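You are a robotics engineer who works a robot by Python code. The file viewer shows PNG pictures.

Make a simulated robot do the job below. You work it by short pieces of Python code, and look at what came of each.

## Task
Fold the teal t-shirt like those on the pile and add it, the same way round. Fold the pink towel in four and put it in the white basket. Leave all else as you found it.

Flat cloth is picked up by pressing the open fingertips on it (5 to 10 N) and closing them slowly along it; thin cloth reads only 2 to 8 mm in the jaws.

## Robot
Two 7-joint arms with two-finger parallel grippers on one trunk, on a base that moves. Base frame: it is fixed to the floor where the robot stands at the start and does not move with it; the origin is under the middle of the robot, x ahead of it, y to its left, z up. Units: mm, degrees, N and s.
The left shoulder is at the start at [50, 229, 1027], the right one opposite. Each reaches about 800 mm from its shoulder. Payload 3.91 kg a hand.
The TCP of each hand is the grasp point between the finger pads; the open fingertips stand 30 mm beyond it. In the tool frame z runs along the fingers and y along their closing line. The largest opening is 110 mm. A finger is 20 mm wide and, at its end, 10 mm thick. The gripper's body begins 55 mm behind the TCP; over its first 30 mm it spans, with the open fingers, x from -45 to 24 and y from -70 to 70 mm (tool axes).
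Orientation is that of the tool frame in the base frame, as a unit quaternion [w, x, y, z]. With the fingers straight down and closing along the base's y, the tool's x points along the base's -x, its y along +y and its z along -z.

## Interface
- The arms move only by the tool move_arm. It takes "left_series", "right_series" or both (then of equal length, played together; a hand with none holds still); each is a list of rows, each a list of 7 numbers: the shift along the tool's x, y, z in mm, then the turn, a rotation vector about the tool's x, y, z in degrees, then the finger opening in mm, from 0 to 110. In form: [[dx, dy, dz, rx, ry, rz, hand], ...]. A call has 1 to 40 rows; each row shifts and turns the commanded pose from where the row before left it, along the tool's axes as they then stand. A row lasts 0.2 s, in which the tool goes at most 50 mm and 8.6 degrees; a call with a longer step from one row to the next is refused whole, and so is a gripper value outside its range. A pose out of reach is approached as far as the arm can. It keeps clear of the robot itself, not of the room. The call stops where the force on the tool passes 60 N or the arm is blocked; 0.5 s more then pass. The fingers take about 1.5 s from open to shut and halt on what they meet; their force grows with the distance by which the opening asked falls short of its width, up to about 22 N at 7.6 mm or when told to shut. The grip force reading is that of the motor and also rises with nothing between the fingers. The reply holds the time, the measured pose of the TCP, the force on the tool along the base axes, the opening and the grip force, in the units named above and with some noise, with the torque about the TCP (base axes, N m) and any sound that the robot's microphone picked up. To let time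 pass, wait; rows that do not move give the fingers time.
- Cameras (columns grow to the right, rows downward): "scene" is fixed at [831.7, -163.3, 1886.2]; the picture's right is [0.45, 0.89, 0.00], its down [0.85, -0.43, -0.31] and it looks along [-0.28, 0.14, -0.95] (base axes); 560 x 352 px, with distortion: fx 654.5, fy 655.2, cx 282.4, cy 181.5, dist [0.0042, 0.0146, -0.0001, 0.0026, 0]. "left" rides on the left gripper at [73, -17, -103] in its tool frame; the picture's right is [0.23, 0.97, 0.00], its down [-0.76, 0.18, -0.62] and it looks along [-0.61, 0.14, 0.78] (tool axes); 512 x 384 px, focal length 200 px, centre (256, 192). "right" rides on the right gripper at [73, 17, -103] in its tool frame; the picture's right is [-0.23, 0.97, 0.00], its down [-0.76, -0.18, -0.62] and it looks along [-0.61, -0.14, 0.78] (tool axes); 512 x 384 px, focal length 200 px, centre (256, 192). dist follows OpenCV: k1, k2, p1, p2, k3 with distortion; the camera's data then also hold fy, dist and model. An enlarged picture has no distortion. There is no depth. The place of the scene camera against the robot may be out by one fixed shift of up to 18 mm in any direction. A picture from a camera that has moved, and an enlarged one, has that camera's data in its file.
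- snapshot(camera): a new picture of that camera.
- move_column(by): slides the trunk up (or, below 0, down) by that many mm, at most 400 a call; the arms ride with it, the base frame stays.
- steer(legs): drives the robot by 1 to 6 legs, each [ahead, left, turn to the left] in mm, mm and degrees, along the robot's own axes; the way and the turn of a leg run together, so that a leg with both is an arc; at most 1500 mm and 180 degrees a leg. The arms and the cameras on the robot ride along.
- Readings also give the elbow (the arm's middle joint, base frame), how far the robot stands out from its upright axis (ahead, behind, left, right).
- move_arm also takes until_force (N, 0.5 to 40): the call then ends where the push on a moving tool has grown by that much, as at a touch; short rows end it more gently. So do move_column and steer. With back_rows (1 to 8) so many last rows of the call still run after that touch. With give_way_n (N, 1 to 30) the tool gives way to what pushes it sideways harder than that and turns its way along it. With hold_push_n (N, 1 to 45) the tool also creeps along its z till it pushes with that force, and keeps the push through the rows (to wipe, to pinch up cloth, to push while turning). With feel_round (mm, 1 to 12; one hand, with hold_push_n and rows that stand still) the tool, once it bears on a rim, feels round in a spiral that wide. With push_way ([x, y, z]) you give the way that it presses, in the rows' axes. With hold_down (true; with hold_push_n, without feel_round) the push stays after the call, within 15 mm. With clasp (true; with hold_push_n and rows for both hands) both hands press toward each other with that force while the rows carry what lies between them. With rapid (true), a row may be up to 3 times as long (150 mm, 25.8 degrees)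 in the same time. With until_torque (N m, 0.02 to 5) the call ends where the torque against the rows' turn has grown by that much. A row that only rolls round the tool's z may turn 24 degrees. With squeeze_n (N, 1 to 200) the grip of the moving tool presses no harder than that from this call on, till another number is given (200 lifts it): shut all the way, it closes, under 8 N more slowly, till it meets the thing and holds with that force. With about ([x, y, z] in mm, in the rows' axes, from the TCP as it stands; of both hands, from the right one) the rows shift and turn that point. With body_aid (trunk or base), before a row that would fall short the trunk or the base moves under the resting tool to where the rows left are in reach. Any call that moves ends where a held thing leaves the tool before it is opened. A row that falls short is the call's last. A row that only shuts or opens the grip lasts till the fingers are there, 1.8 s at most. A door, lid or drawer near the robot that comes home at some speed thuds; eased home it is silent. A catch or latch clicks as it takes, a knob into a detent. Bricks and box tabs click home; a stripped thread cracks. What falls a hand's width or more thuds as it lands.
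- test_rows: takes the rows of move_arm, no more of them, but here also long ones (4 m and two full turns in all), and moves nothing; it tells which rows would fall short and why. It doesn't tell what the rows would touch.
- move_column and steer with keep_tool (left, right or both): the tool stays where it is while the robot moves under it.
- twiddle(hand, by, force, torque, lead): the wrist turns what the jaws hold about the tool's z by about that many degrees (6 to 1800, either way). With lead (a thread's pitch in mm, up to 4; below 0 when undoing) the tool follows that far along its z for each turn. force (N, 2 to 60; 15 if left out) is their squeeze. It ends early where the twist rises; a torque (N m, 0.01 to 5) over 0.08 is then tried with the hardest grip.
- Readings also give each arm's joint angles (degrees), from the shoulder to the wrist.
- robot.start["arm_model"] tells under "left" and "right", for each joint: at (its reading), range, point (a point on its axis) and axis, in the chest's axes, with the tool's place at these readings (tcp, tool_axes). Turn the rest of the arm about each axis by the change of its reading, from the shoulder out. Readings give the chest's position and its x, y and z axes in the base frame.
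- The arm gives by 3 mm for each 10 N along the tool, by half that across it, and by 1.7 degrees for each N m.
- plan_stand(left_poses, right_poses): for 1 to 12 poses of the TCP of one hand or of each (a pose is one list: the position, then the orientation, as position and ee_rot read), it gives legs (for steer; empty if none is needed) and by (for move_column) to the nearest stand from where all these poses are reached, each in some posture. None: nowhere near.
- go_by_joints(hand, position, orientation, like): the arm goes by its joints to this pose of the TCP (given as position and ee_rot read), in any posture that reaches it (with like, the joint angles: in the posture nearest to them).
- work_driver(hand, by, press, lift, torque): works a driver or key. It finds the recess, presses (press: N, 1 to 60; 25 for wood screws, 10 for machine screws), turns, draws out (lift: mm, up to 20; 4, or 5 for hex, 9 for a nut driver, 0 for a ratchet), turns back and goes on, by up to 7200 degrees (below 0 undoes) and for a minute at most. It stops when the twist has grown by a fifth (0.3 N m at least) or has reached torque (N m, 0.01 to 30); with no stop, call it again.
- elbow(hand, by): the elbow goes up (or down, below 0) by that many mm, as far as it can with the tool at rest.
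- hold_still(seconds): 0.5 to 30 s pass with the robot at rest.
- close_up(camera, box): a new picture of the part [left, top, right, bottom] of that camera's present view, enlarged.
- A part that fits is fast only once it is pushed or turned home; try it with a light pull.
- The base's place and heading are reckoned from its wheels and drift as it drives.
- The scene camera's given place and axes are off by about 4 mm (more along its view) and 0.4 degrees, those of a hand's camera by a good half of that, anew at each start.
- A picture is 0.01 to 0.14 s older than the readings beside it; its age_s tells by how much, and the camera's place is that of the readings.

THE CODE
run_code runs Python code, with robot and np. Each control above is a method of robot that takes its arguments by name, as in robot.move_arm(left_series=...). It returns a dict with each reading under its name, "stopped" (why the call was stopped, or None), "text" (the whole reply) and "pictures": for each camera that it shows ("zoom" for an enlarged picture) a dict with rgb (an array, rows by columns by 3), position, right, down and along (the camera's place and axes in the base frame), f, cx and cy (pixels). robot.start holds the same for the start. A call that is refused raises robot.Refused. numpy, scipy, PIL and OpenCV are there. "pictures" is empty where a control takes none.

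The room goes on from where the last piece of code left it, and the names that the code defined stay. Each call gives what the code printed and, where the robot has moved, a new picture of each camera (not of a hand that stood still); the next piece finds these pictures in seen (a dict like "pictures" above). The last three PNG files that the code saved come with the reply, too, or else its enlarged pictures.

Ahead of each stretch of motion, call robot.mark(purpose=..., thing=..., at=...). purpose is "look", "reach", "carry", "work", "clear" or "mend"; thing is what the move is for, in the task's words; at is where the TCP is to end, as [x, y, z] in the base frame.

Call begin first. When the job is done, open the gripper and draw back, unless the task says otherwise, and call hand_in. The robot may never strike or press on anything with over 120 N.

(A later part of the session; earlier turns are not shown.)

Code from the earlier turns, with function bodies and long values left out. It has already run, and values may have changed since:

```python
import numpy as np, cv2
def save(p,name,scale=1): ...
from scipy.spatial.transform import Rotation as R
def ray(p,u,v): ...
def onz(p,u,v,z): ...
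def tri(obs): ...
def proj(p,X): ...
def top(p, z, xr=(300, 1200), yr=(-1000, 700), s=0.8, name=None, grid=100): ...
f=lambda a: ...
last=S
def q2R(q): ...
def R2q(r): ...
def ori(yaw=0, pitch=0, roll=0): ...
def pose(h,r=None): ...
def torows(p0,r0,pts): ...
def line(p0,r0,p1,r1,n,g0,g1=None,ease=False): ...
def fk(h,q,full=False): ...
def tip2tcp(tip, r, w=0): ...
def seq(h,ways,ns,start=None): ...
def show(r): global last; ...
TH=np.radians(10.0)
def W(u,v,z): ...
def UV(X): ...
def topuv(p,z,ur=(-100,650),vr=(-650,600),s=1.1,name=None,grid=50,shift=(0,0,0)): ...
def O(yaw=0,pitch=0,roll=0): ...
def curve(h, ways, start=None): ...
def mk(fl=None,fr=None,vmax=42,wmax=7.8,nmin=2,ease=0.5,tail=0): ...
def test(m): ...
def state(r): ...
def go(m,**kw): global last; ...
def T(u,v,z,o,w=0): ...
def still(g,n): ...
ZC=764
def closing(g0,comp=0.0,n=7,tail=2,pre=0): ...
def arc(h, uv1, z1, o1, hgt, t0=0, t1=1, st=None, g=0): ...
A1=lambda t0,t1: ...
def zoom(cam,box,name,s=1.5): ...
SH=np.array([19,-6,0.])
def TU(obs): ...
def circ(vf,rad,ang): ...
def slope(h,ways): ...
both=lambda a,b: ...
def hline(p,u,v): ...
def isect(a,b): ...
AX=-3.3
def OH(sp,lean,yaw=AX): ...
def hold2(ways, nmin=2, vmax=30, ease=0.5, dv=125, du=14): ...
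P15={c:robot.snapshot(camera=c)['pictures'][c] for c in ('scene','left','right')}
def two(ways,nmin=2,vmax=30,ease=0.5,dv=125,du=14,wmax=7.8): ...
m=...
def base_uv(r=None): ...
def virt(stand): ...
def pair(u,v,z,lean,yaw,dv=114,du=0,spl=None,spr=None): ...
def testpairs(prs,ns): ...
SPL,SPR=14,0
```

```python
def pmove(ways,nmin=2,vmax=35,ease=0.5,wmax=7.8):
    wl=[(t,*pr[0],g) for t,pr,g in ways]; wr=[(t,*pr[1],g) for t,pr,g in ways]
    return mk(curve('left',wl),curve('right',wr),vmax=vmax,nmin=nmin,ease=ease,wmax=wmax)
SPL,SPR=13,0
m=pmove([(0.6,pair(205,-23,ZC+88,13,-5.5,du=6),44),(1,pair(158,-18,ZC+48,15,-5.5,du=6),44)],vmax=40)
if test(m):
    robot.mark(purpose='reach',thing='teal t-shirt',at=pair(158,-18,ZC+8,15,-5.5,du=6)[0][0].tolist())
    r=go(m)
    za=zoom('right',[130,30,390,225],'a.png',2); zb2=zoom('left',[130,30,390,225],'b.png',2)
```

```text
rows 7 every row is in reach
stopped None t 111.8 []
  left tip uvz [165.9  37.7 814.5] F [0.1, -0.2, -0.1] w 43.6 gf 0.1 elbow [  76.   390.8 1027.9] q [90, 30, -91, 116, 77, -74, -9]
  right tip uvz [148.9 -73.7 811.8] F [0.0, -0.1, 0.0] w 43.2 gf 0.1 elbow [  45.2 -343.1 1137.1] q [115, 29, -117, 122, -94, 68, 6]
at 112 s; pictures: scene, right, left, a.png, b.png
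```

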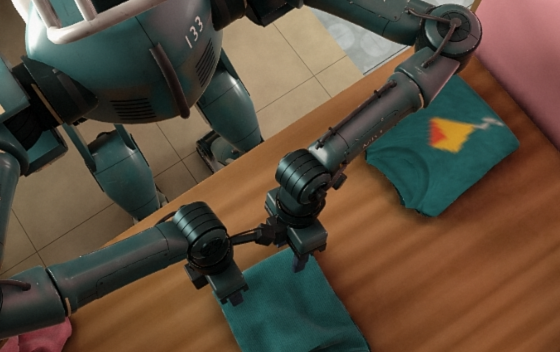

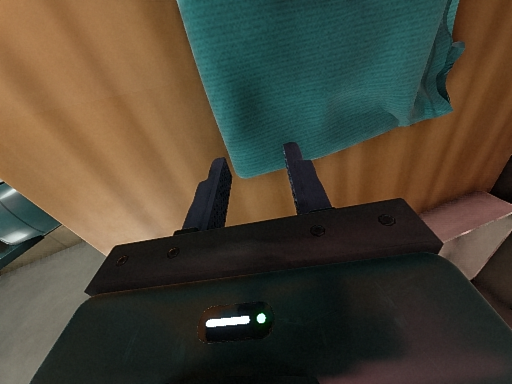

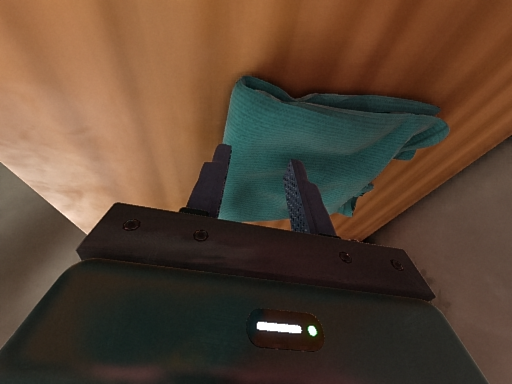

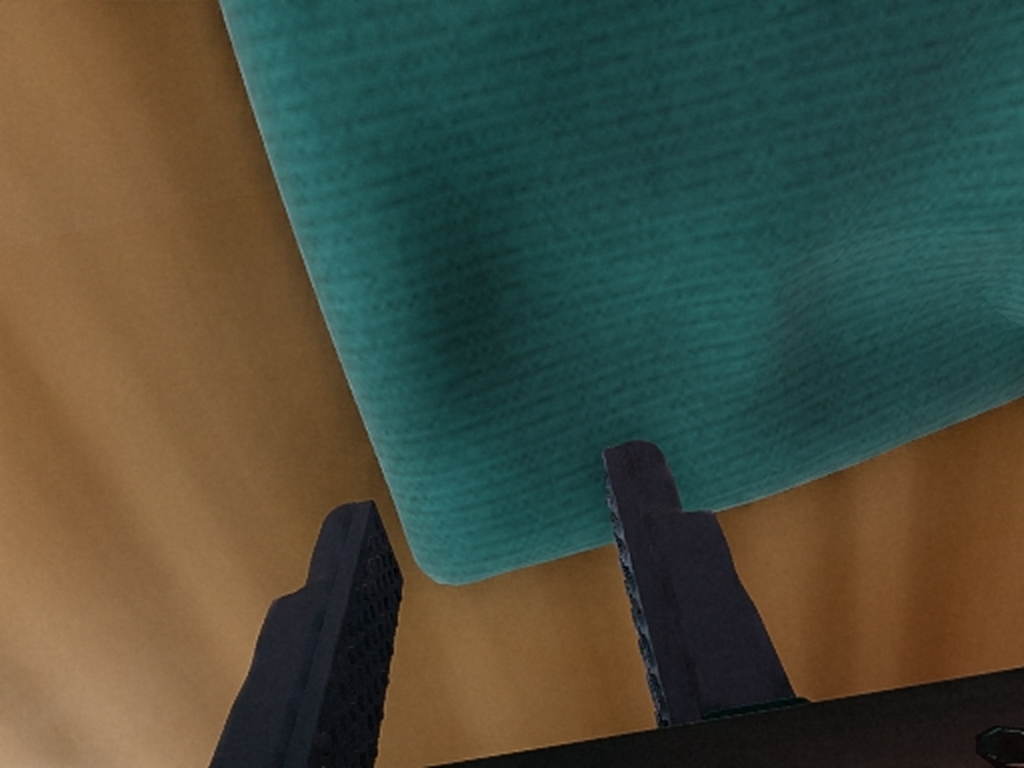

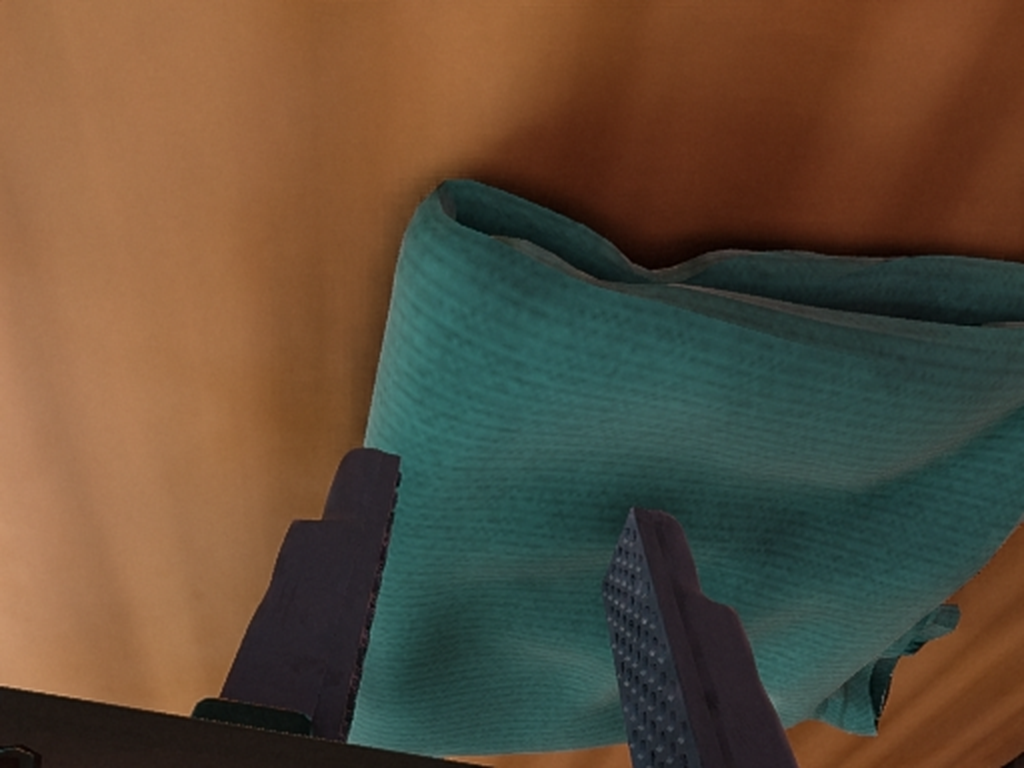

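```python
for z in (766,772):
  print(z,'R',[UV(onz(za,a/2,b/2,z))[:2] for a,b in ((220,0),(320,305),(412,555),(450,584),(612,545))])
  print(z,'L',[UV(onz(zb2,a/2,b/2,z))[:2] for a,b in ((445,182),(402,240),(364,446),(350,740))])
```

```text
766 R [array([139.1,  13. ]), array([133. , -37.2]), array([ 127.7, -100.6]), array([ 133.6, -113.4]), array([ 178.7, -122.8])]
766 L [array([161.1,  75.4]), array([153.4,  64.3]), array([145.6,  13.2]), array([ 139. , -132.5])]
772 R [array([139.1,  12.6]), array([133.2, -35.9]), array([128.1, -97.2]), array([ 133.7, -109.5]), array([ 177.3, -118.7])]
772 L [array([159.9,  78. ]), array([152.5,  67.3]), array([145. ,  18.3]), array([ 138.7, -121.8])]
at 112 s; pictures: none, as the robot has not moved
```

```python
m=pmove([(1,pair(158,-18,ZC+7.5,15,-5.5,du=7),44)],vmax=14)
r=go(m)
robot.mark(purpose='reach',thing='teal t-shirt',at=pair(172,-19,ZC+8,15,-5.5,du=7)[0][0].tolist())
def closing2(g0,dy,dz,n=8,tail=4,pre=4):
    gs=np.linspace(g0,0,n+1)[1:]
    return still(g0,pre)+[[0,dy/n,dz/n,0,0,0,float(g)] for g in gs]+still(0,tail)
r=go({'left_series':closing2(44,11.6,3.1),'right_series':closing2(44,11.6,3.1)},hold_push_n=5,squeeze_n=20)
za=zoom('right',[160,60,360,210],'a.png',1.8); zb2=zoom('left',[160,60,360,210],'b.png',1.8)
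```

```text
stopped None t 113.3 []
  left tip uvz [167.   38.9 774.3] F [0.1, -0.2, 0.8] w 43.6 gf 0.1 elbow [  74.8  389.9 1006. ] q [86, 30, -94, 115, 71, -70, -9]
  right tip uvz [150.1 -74.4 771.1] F [0.0, 0.1, 0.2] w 43.2 gf 0.0 elbow [  57.6 -336.  1114.9] q [110, 28, -120, 121, -101, 65, 10]
stopped None t 116.6 []
  left tip uvz [179.   35.2 773.1] F [-1.2, -1.4, 5.8] w 11.5 gf 19.8 elbow [  77.3  386.5 1004. ] q [86, 30, -94, 112, 71, -70, -10]
  right tip uvz [161.2 -75.1 770.1] F [-1.2, -0.1, 4.8] w 7.6 gf 20.0 elbow [  58.1 -338.  1111.1] q [110, 28, -120, 119, -101, 65, 8]
at 117 s; pictures: scene, right, left, a.png, b.png
```

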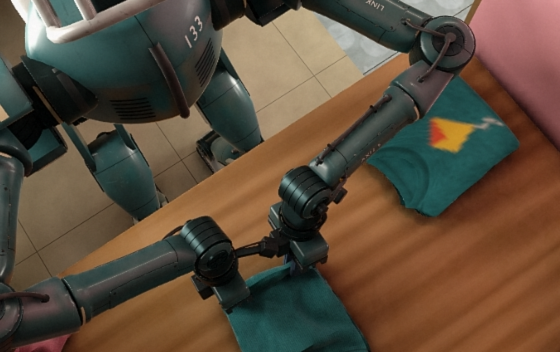

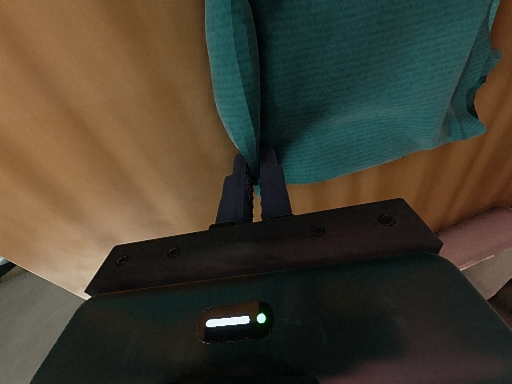

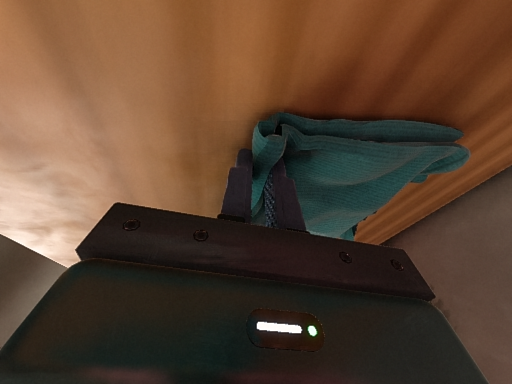

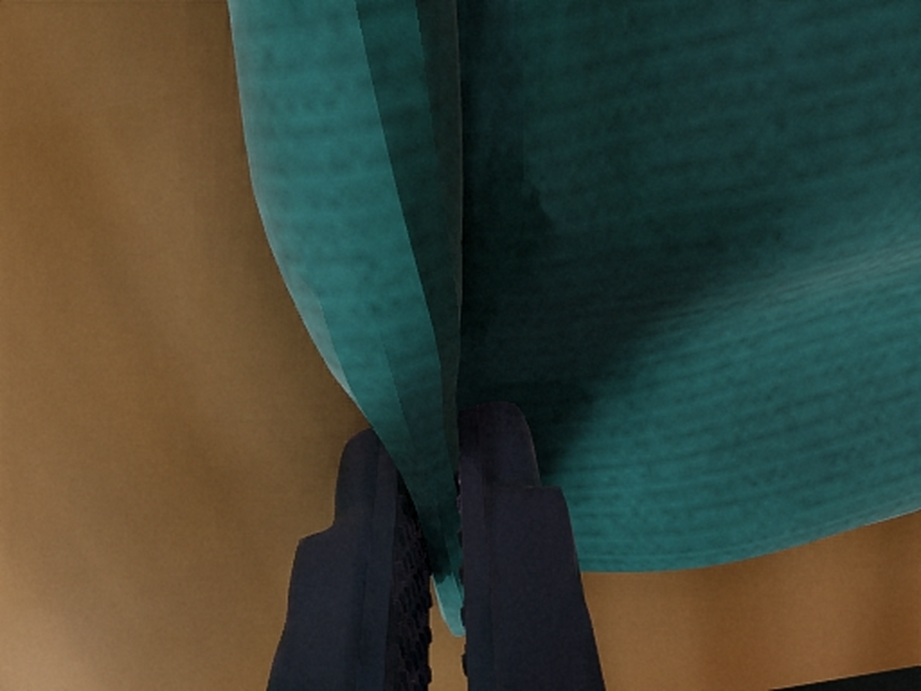

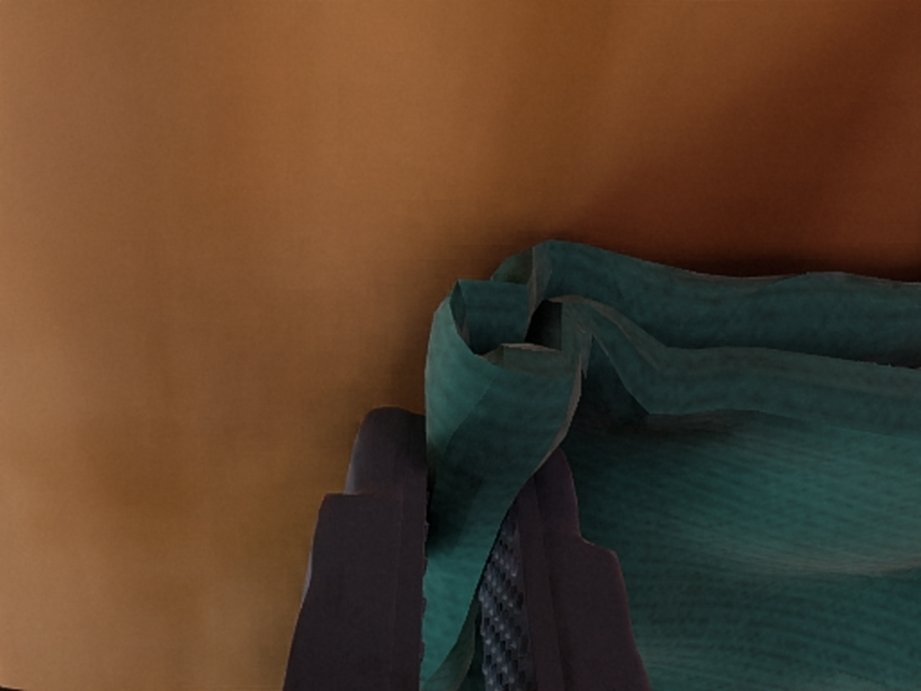

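```python
pl,pr_=UV(pose('left')[0]+30*pose('left')[1].as_matrix()[:,2]),UV(pose('right')[0]+30*pose('right')[1].as_matrix()[:,2])
d=pl[:2]-pr_[:2]; a=np.radians(-5.5); DU=d[0]*np.cos(a)+d[1]*np.sin(a); DV=-d[0]*np.sin(a)+d[1]*np.cos(a); print(DU,DV)
STAND=(-290,132,30); V=virt(STAND); vv=lambda pr:tuple(V(*x) for x in pr)
ways=[(0.12,pair(178,-21,ZC+35,12,-5.5,DV,DU),0),(0.3,pair(205,-24,ZC+115,7,-5.5,DV,DU),0),(0.55,pair(215,-35,ZC+215,4,0,DV,DU),0),(1,vv(pair(155,222,1030,5,90,DV,DU)),0)]
m=pmove(ways,vmax=30,wmax=7.5)
if test(m):
    robot.mark(purpose='carry',thing='teal t-shirt',at=pair(155,462,830,10,90)[0][0].tolist())
    r=go(m)
    za=zoom('right',[120,0,400,210],'a.png',1.8); zb2=zoom('left',[120,0,400,210],'b.png',1.8); zoom('scene',[100,180,380,352],'c.png',2)
```

```text
7.146265827955089 111.49825507475981
rows 22 every row is in reach
stopped None t 121.6 []
  left tip uvz [ 127.7  -94.2 1028.4] F [0.2, 0.0, -1.3] w 10.4 gf 17.0 elbow [  58.3  209.2 1189. ] q [121, -4, -83, 81, 107, -96, 56]
  right tip uvz [ 221.1 -155.8 1028.6] F [-0.5, 0.1, 0.0] w 7.2 gf 18.7 elbow [  12.5 -377.9 1157.1] q [120, 37, -94, 85, -66, 102, -99]
at 122 s; pictures: scene, right, left, a.png, b.png, c.png
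```

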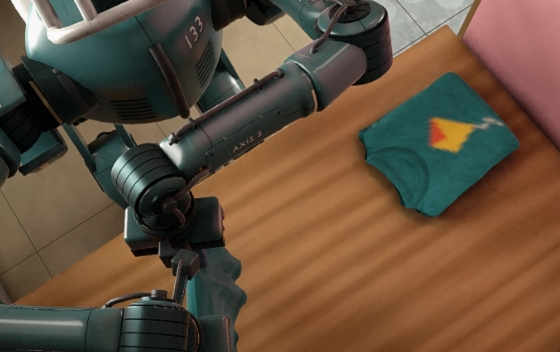

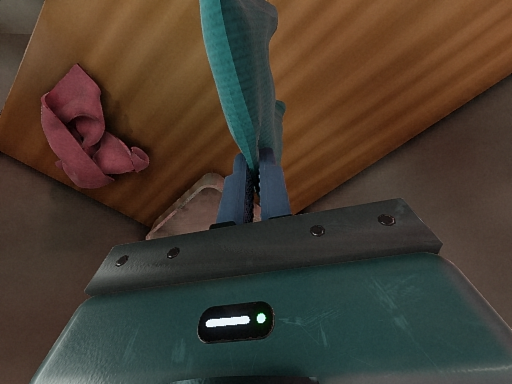

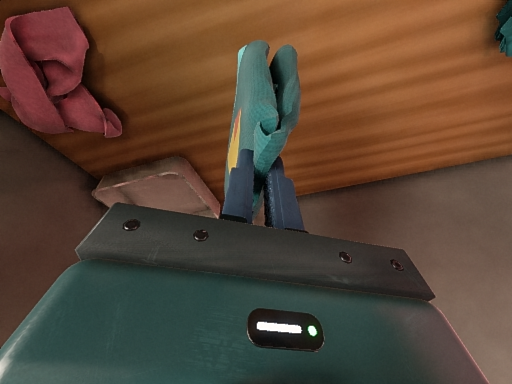

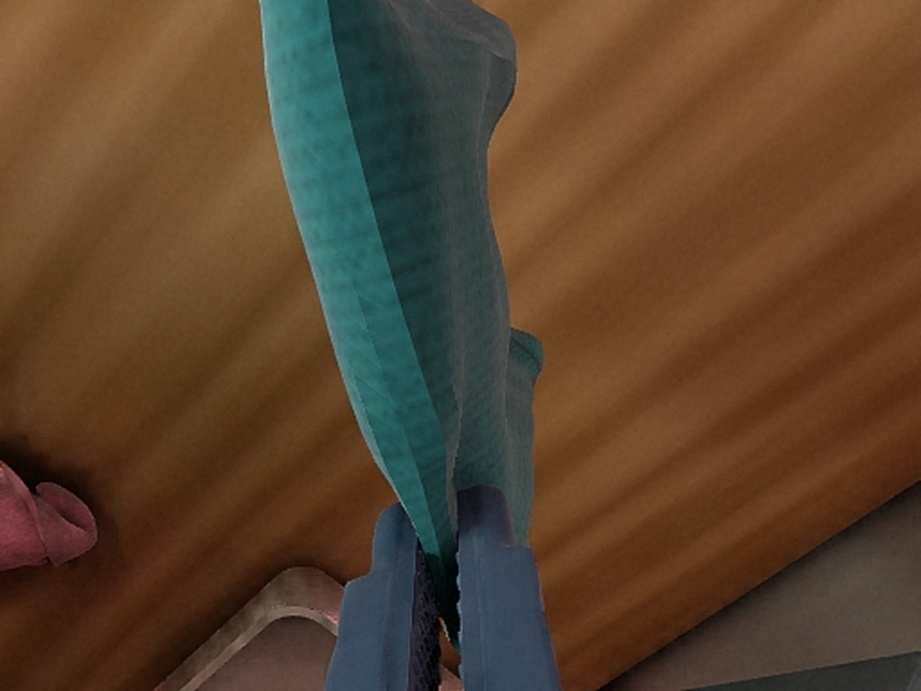

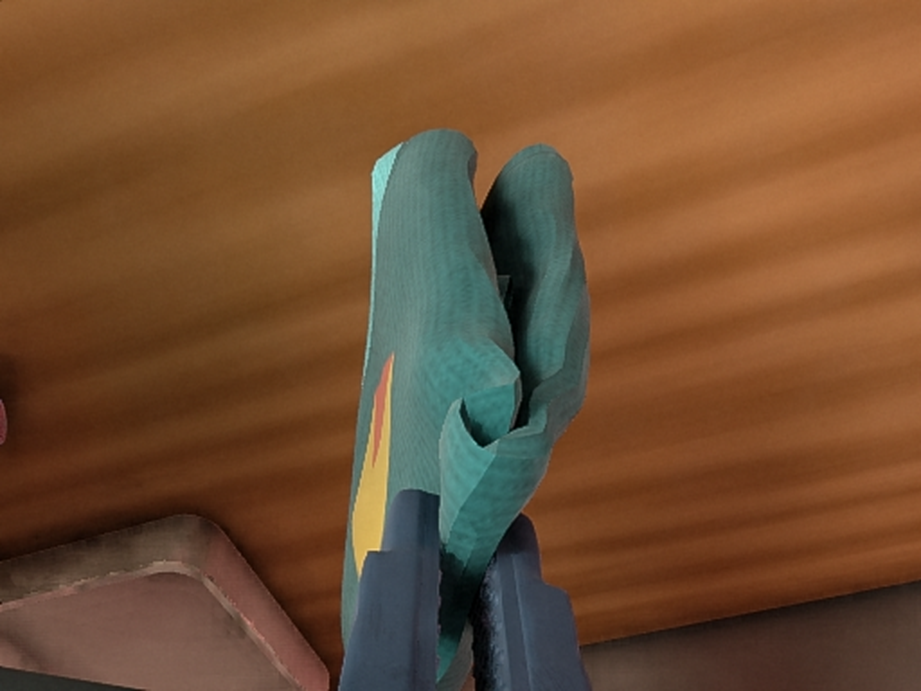

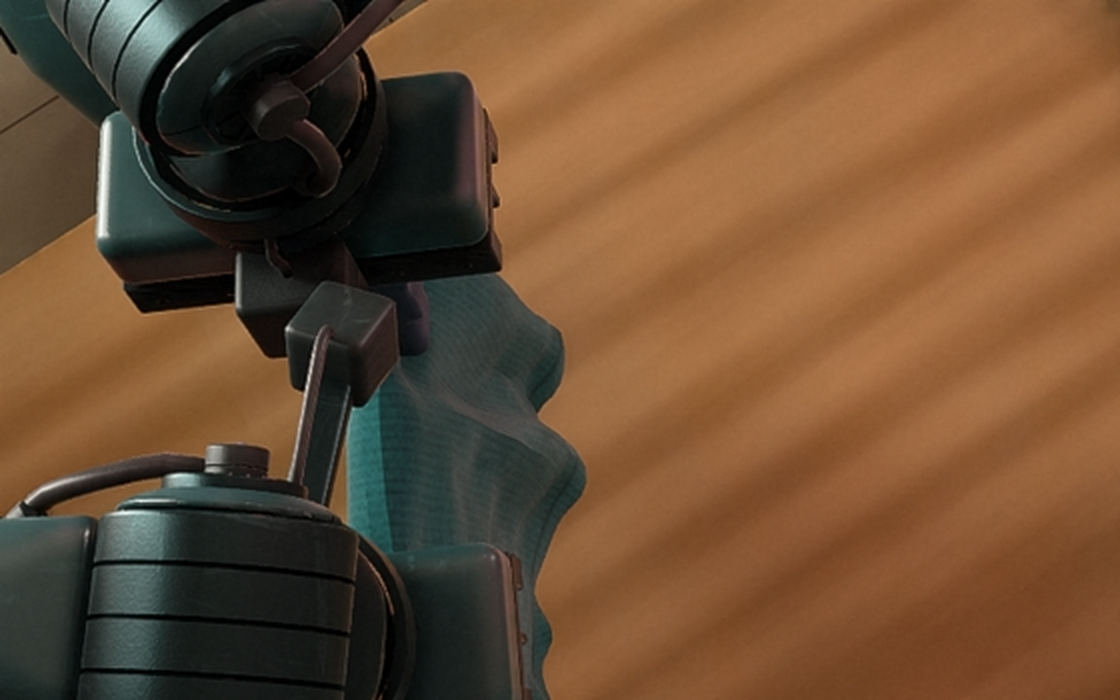

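```python
r=robot.steer(legs=[[-6,113,30.7]]); last=r; state(r); print(base_uv(), r['stands out'])
P17={c:robot.snapshot(camera=c)['pictures'][c] for c in ('scene','left','right')}
topuv(P17['left'],798,(-50,400),(100,620),2,name='a.png');topuv(P17['right'],798,(-50,400),(100,620),2,name='b.png')
zs=zoom('scene',[300,20,560,250],'c.png',2)
```

```text
stopped None t 125.2 []
  left tip uvz [ 101.3  221.7 1029. ] F [0.2, 0.0, -0.8] w 10.1 gf 16.5 elbow [-113.   447.3 1190. ] q [122, -4, -83, 81, 107, -96, 57]
  right tip uvz [ 212.8  215.6 1028.7] F [-0.6, -0.2, -0.5] w 6.8 gf 18.1 elbow [ 146.2  -80.6 1156.8] q [120, 37, -94, 85, -66, 102, -99]
[-287.4  130.5   29.4] [520.0, 300.0, 300.0, 460.0]
at 126 s; pictures: scene, right, left, a.png, b.png, c.png
```

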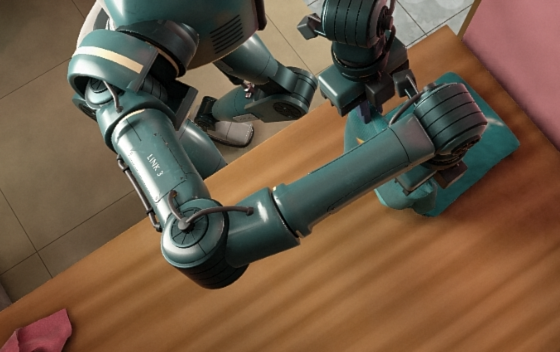

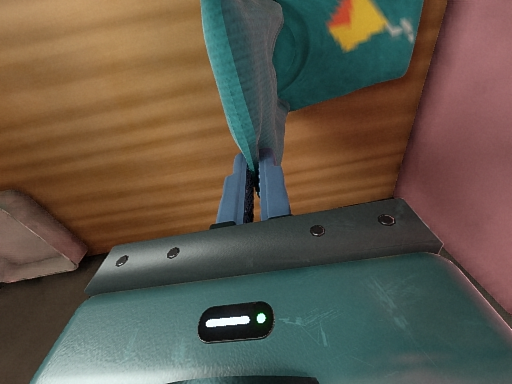

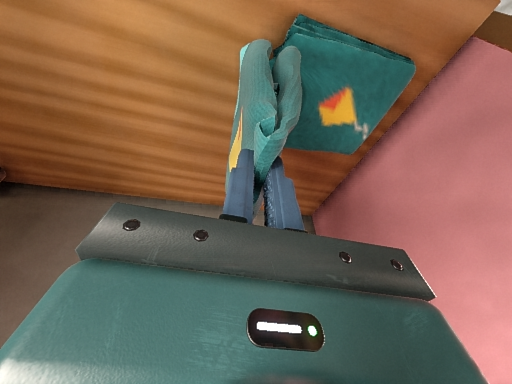

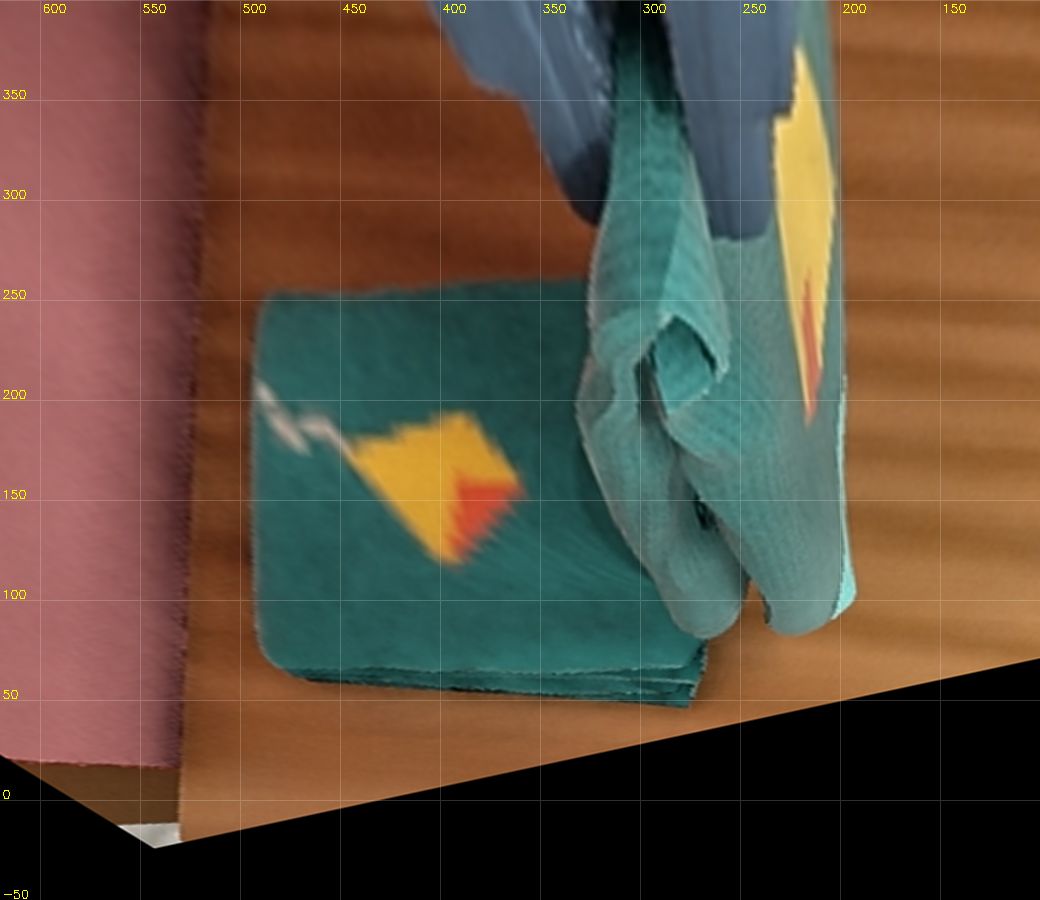

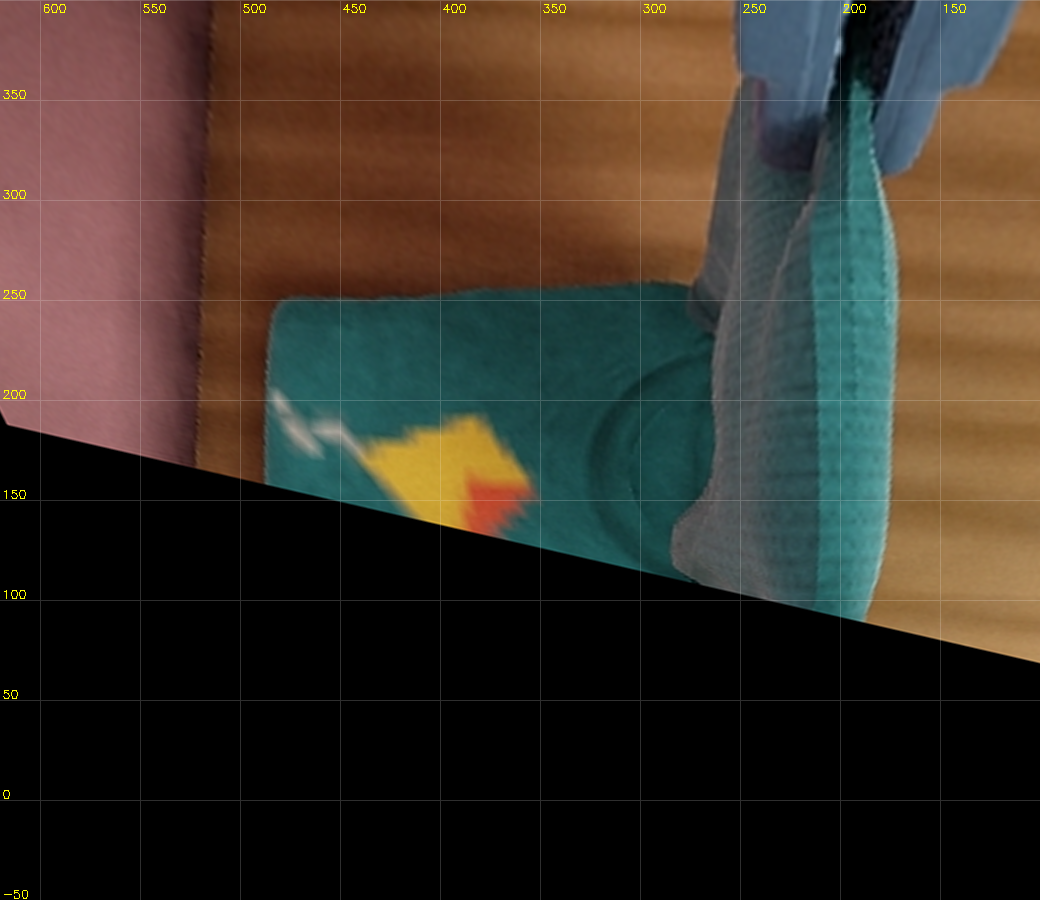

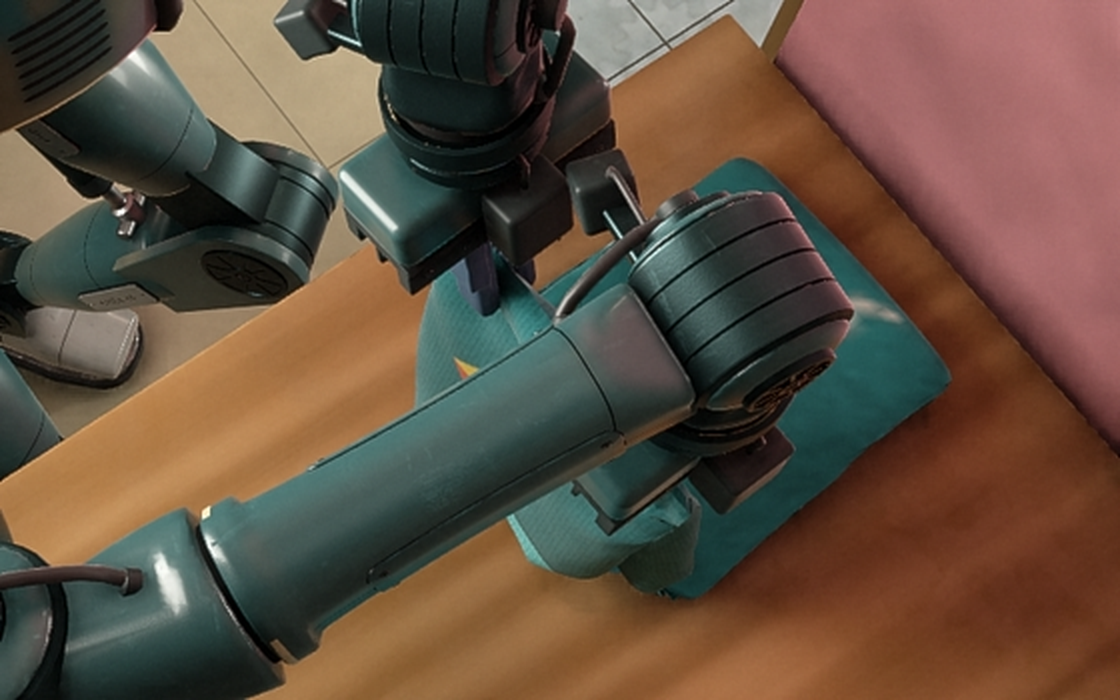

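```python
def PP(v,z,lean,k=0): return pair(159,v,z,lean,89.5,DV,DU,13+k,k)
w1=[(0.3,PP(212,998,5),0),(0.62,PP(262,978,5),0),(1,PP(330,932,5,1),0)]
for ln in (2,4,6,8):
    w2=[(0.53,PP(400,876,(5+ln)/2,3),0),(1,PP(461,829,ln,5),0)]
    if test(pmove([(t*0.55,p,g) for t,p,g in w1]+[(0.55+t*0.45,p,g) for t,p,g in w2],vmax=24)): break
print(ln)
r=go(pmove(w1,vmax=22))
zb2=zoom('left',[120,0,440,240],'b.png',1.8); zoom('scene',[300,20,560,250],'c.png',2)
```

```text
rows 22 every row is in reach
2
stopped None t 130.8 []
  left tip uvz [104.1 333.2 935. ] F [0.0, 0.1, -0.8] w 10.1 gf 15.9 elbow [-142.4  546.  1134.8] q [111, 14, -91, 98, 97, -86, 53]
  right tip uvz [215.  325.6 932.1] F [-0.3, -0.1, 0.0] w 6.8 gf 18.4 elbow [ 156.4   12.2 1124. ] q [110, 22, -98, 76, -72, 89, -96]
at 131 s; pictures: scene, right, left, b.png, c.png
```

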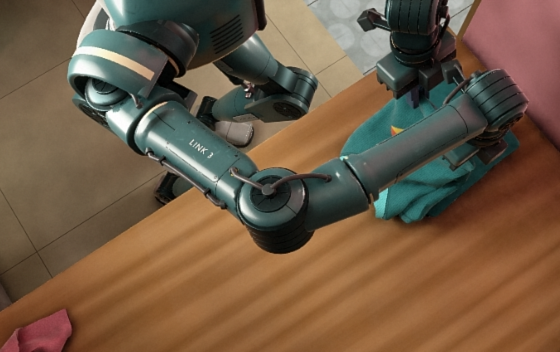

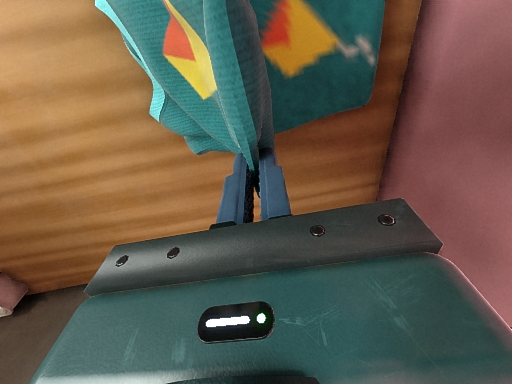

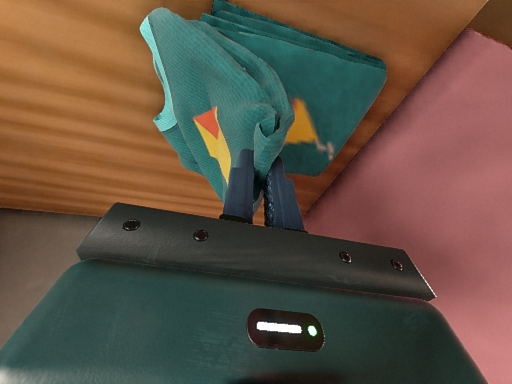

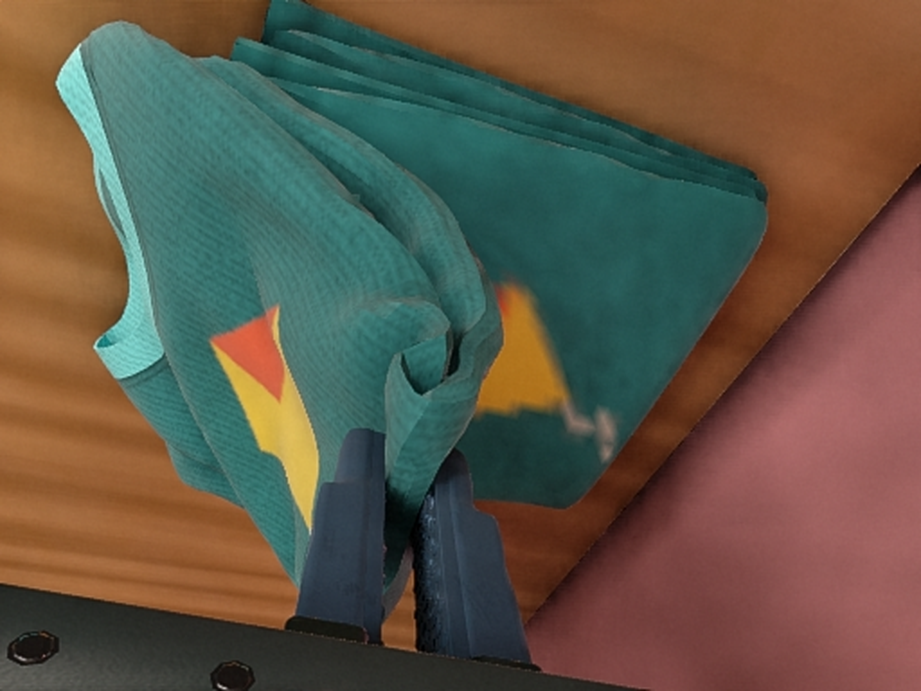

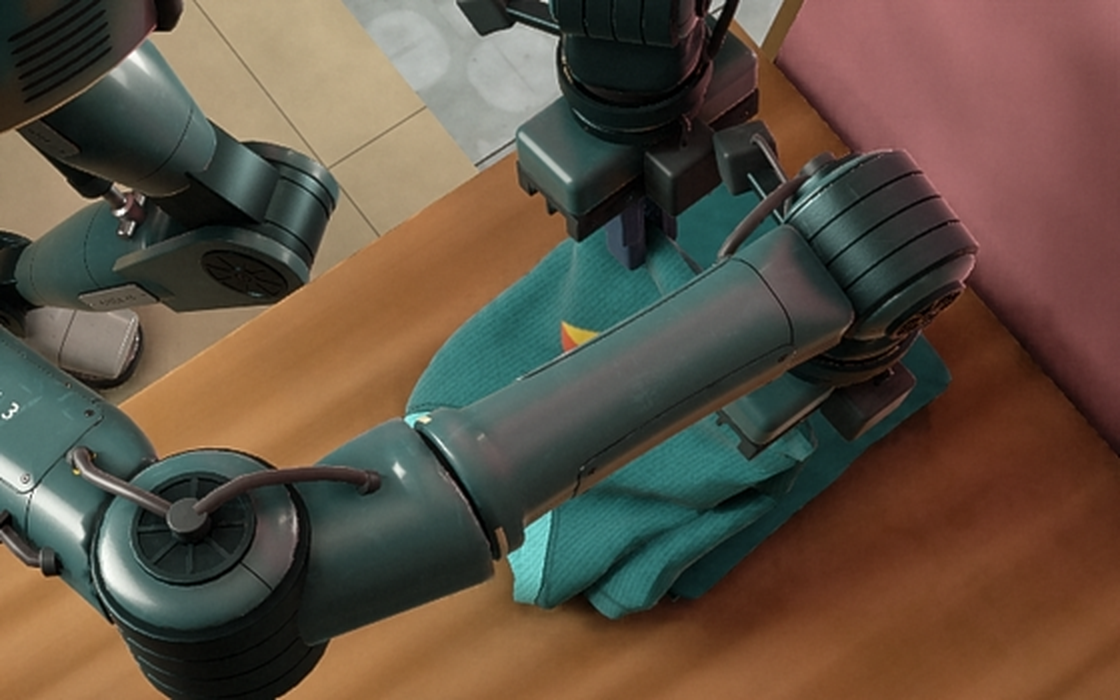

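```python
r=go(pmove(w2,vmax=20))
P18={c:robot.snapshot(camera=c)['pictures'][c] for c in ('scene','left','right')}
topuv(P18['left'],815,(0,330),(200,580),2.4,name='a.png');topuv(P18['right'],815,(0,330),(200,580),2.4,name='b.png')
zoom('scene',[320,20,560,250],'c.png',2);
```

```text
stopped None t 133.5 []
  left tip uvz [103.  465.7 831.8] F [-1.7, -2.0, -3.7] w 10.1 gf 16.7 elbow [-214.7  625.7 1066.9] q [99, 35, -99, 104, 83, -72, 40]
  right tip uvz [213.3 456.3 831.1] F [1.5, 1.0, 3.8] w 7.2 gf 18.9 elbow [  94.5  166.2 1057. ] q [97, -9, -102, 35, -78, 85, -106]
at 134 s; pictures: scene, right, left, a.png, b.png, c.png
```

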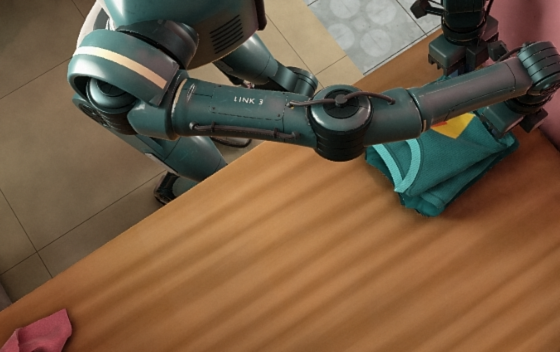

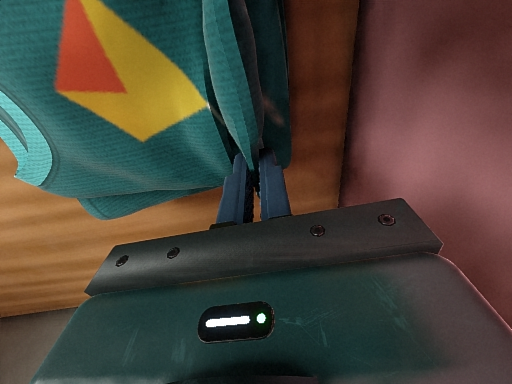

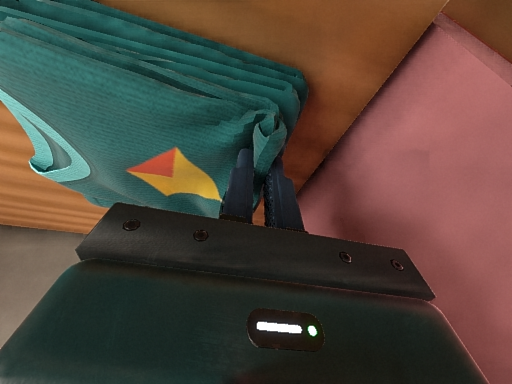

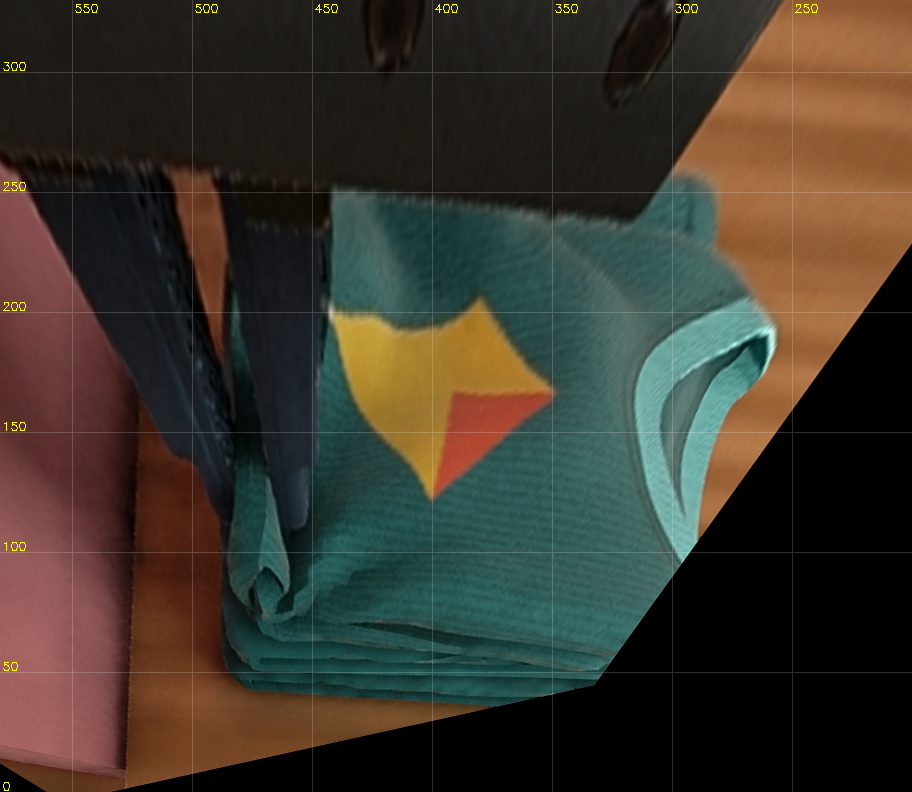

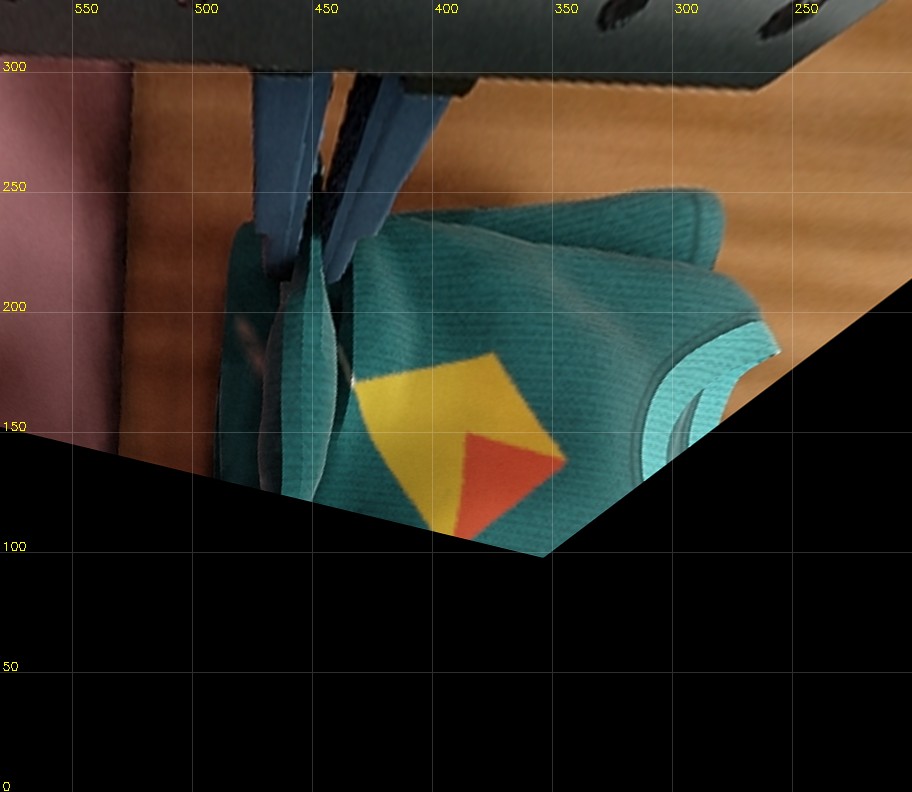

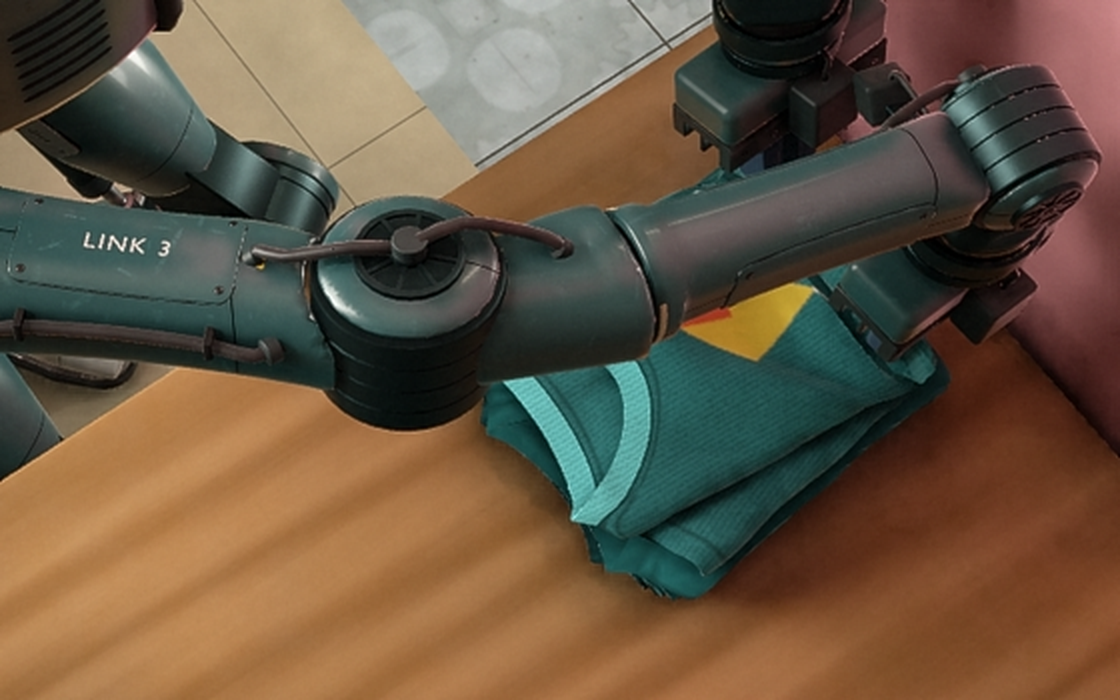

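```python
robot.mark(purpose='clear',thing='teal t-shirt',at=pair(159,476,834,8,89.5,DV+4,DU,20,1)[0][0].tolist())
m=pmove([(0.5,pair(159,467,831,5,89.5,DV+2,DU,20,2),20),(1,pair(159,476,834,9,89.5,DV+4,DU,20,1),32)],nmin=5,ease=0)
if test(m):
    r=go(m)
    zb2=zoom('left',[170,60,350,215],'a.png',1.8); za=zoom('right',[150,20,350,200],'b.png',1.8)
```

```text
rows 5 every row is in reach
stopped None t 135.6 []
  left tip uvz [100.7 479.5 837.9] F [-0.4, -0.4, -0.1] w 32.0 gf 0.0 elbow [-214.6  624.9 1074. ] q [101, 35, -101, 106, 78, -74, 42]
  right tip uvz [217.6 472.3 833. ] F [0.0, 0.1, 0.0] w 32.0 gf 0.0 elbow [ 101.2  159.1 1054. ] q [96, -7, -100, 36, -78, 80, -107]
at 136 s; pictures: scene, right, left, a.png, b.png
```

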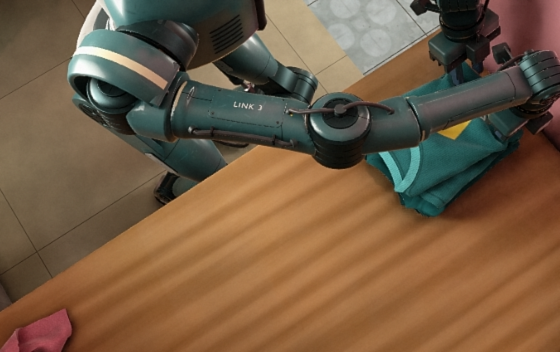

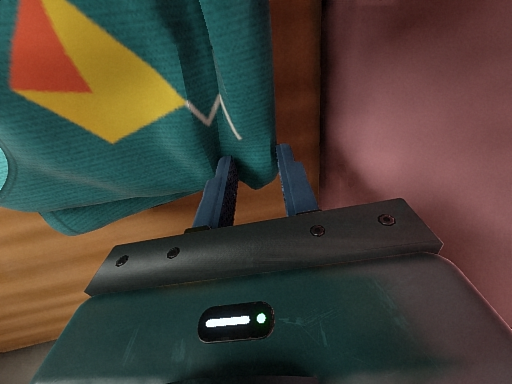

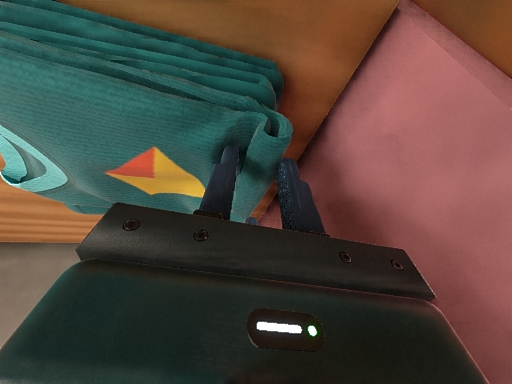

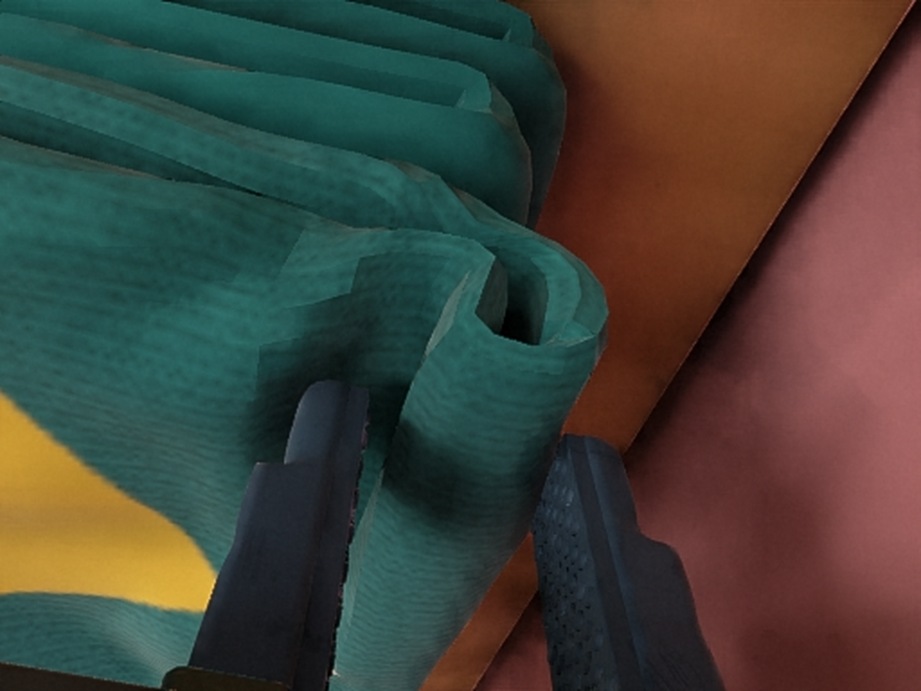

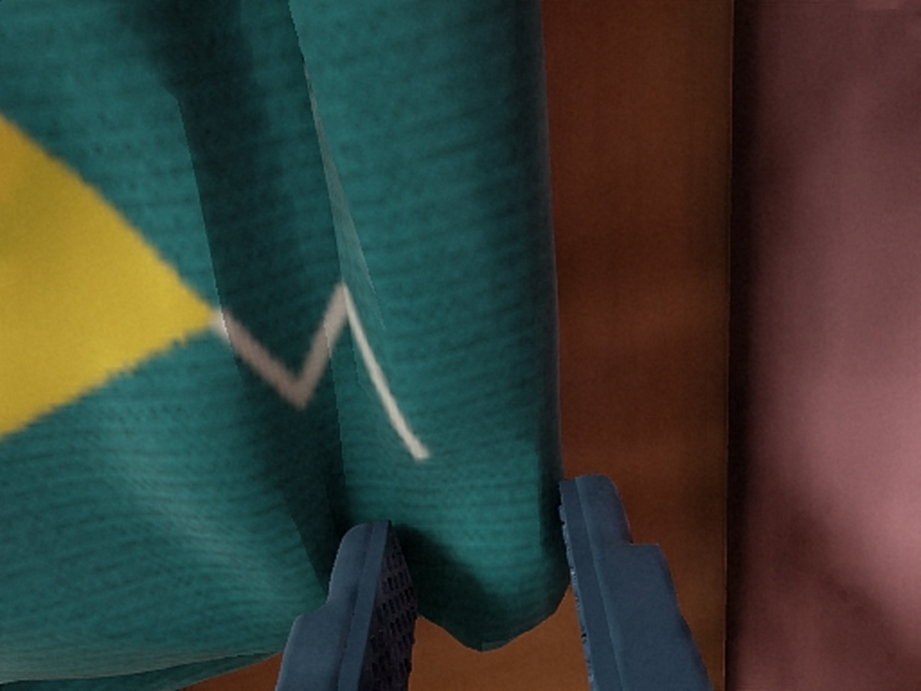

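```python
robot.mark(purpose='clear',thing='teal t-shirt',at=T(60,380,960,O(-5,18,5)).tolist())
a1,b1=pair(159,480,865,9,89.5,DV+8,DU,20,1)
fl=curve('left',[(0.35,*a1,40),(1,T(70,400,965,O(-3,18,5)),O(-3,18,5),50)])
fr=curve('right',[(0.35,*b1,40),(1,T(215,300,975,O(0,2,5)),O(0,2,5),50)])
m=mk(fl,fr,vmax=35)
if test(m):
    r=go(m)
    P19={c:robot.snapshot(camera=c)['pictures'][c] for c in ('scene','left','right')}
    topuv(P19['left'],818,(0,330),(200,580),2.4,name='a.png');topuv(P19['right'],818,(0,330),(200,580),2.4,name='b.png')
    z19=zoom('left',[70,0,370,225],'c.png',2)
```

```text
rows 13 every row is in reach
stopped None t 138.7 []
  left tip uvz [ 70.3 399.4 967.6] F [0.0, -0.2, 0.0] w 50.0 gf 0.0 elbow [-207.5  597.2 1143.9] q [115, 29, -91, 107, 98, -86, 45]
  right tip uvz [213.9 300.1 975.5] F [-0.1, 0.0, -0.1] w 49.3 gf 0.1 elbow [ 152.4  -10.8 1142. ] q [114, 25, -96, 78, -71, 94, -96]
at 139 s; pictures: scene, right, left, a.png, b.png, c.png
```

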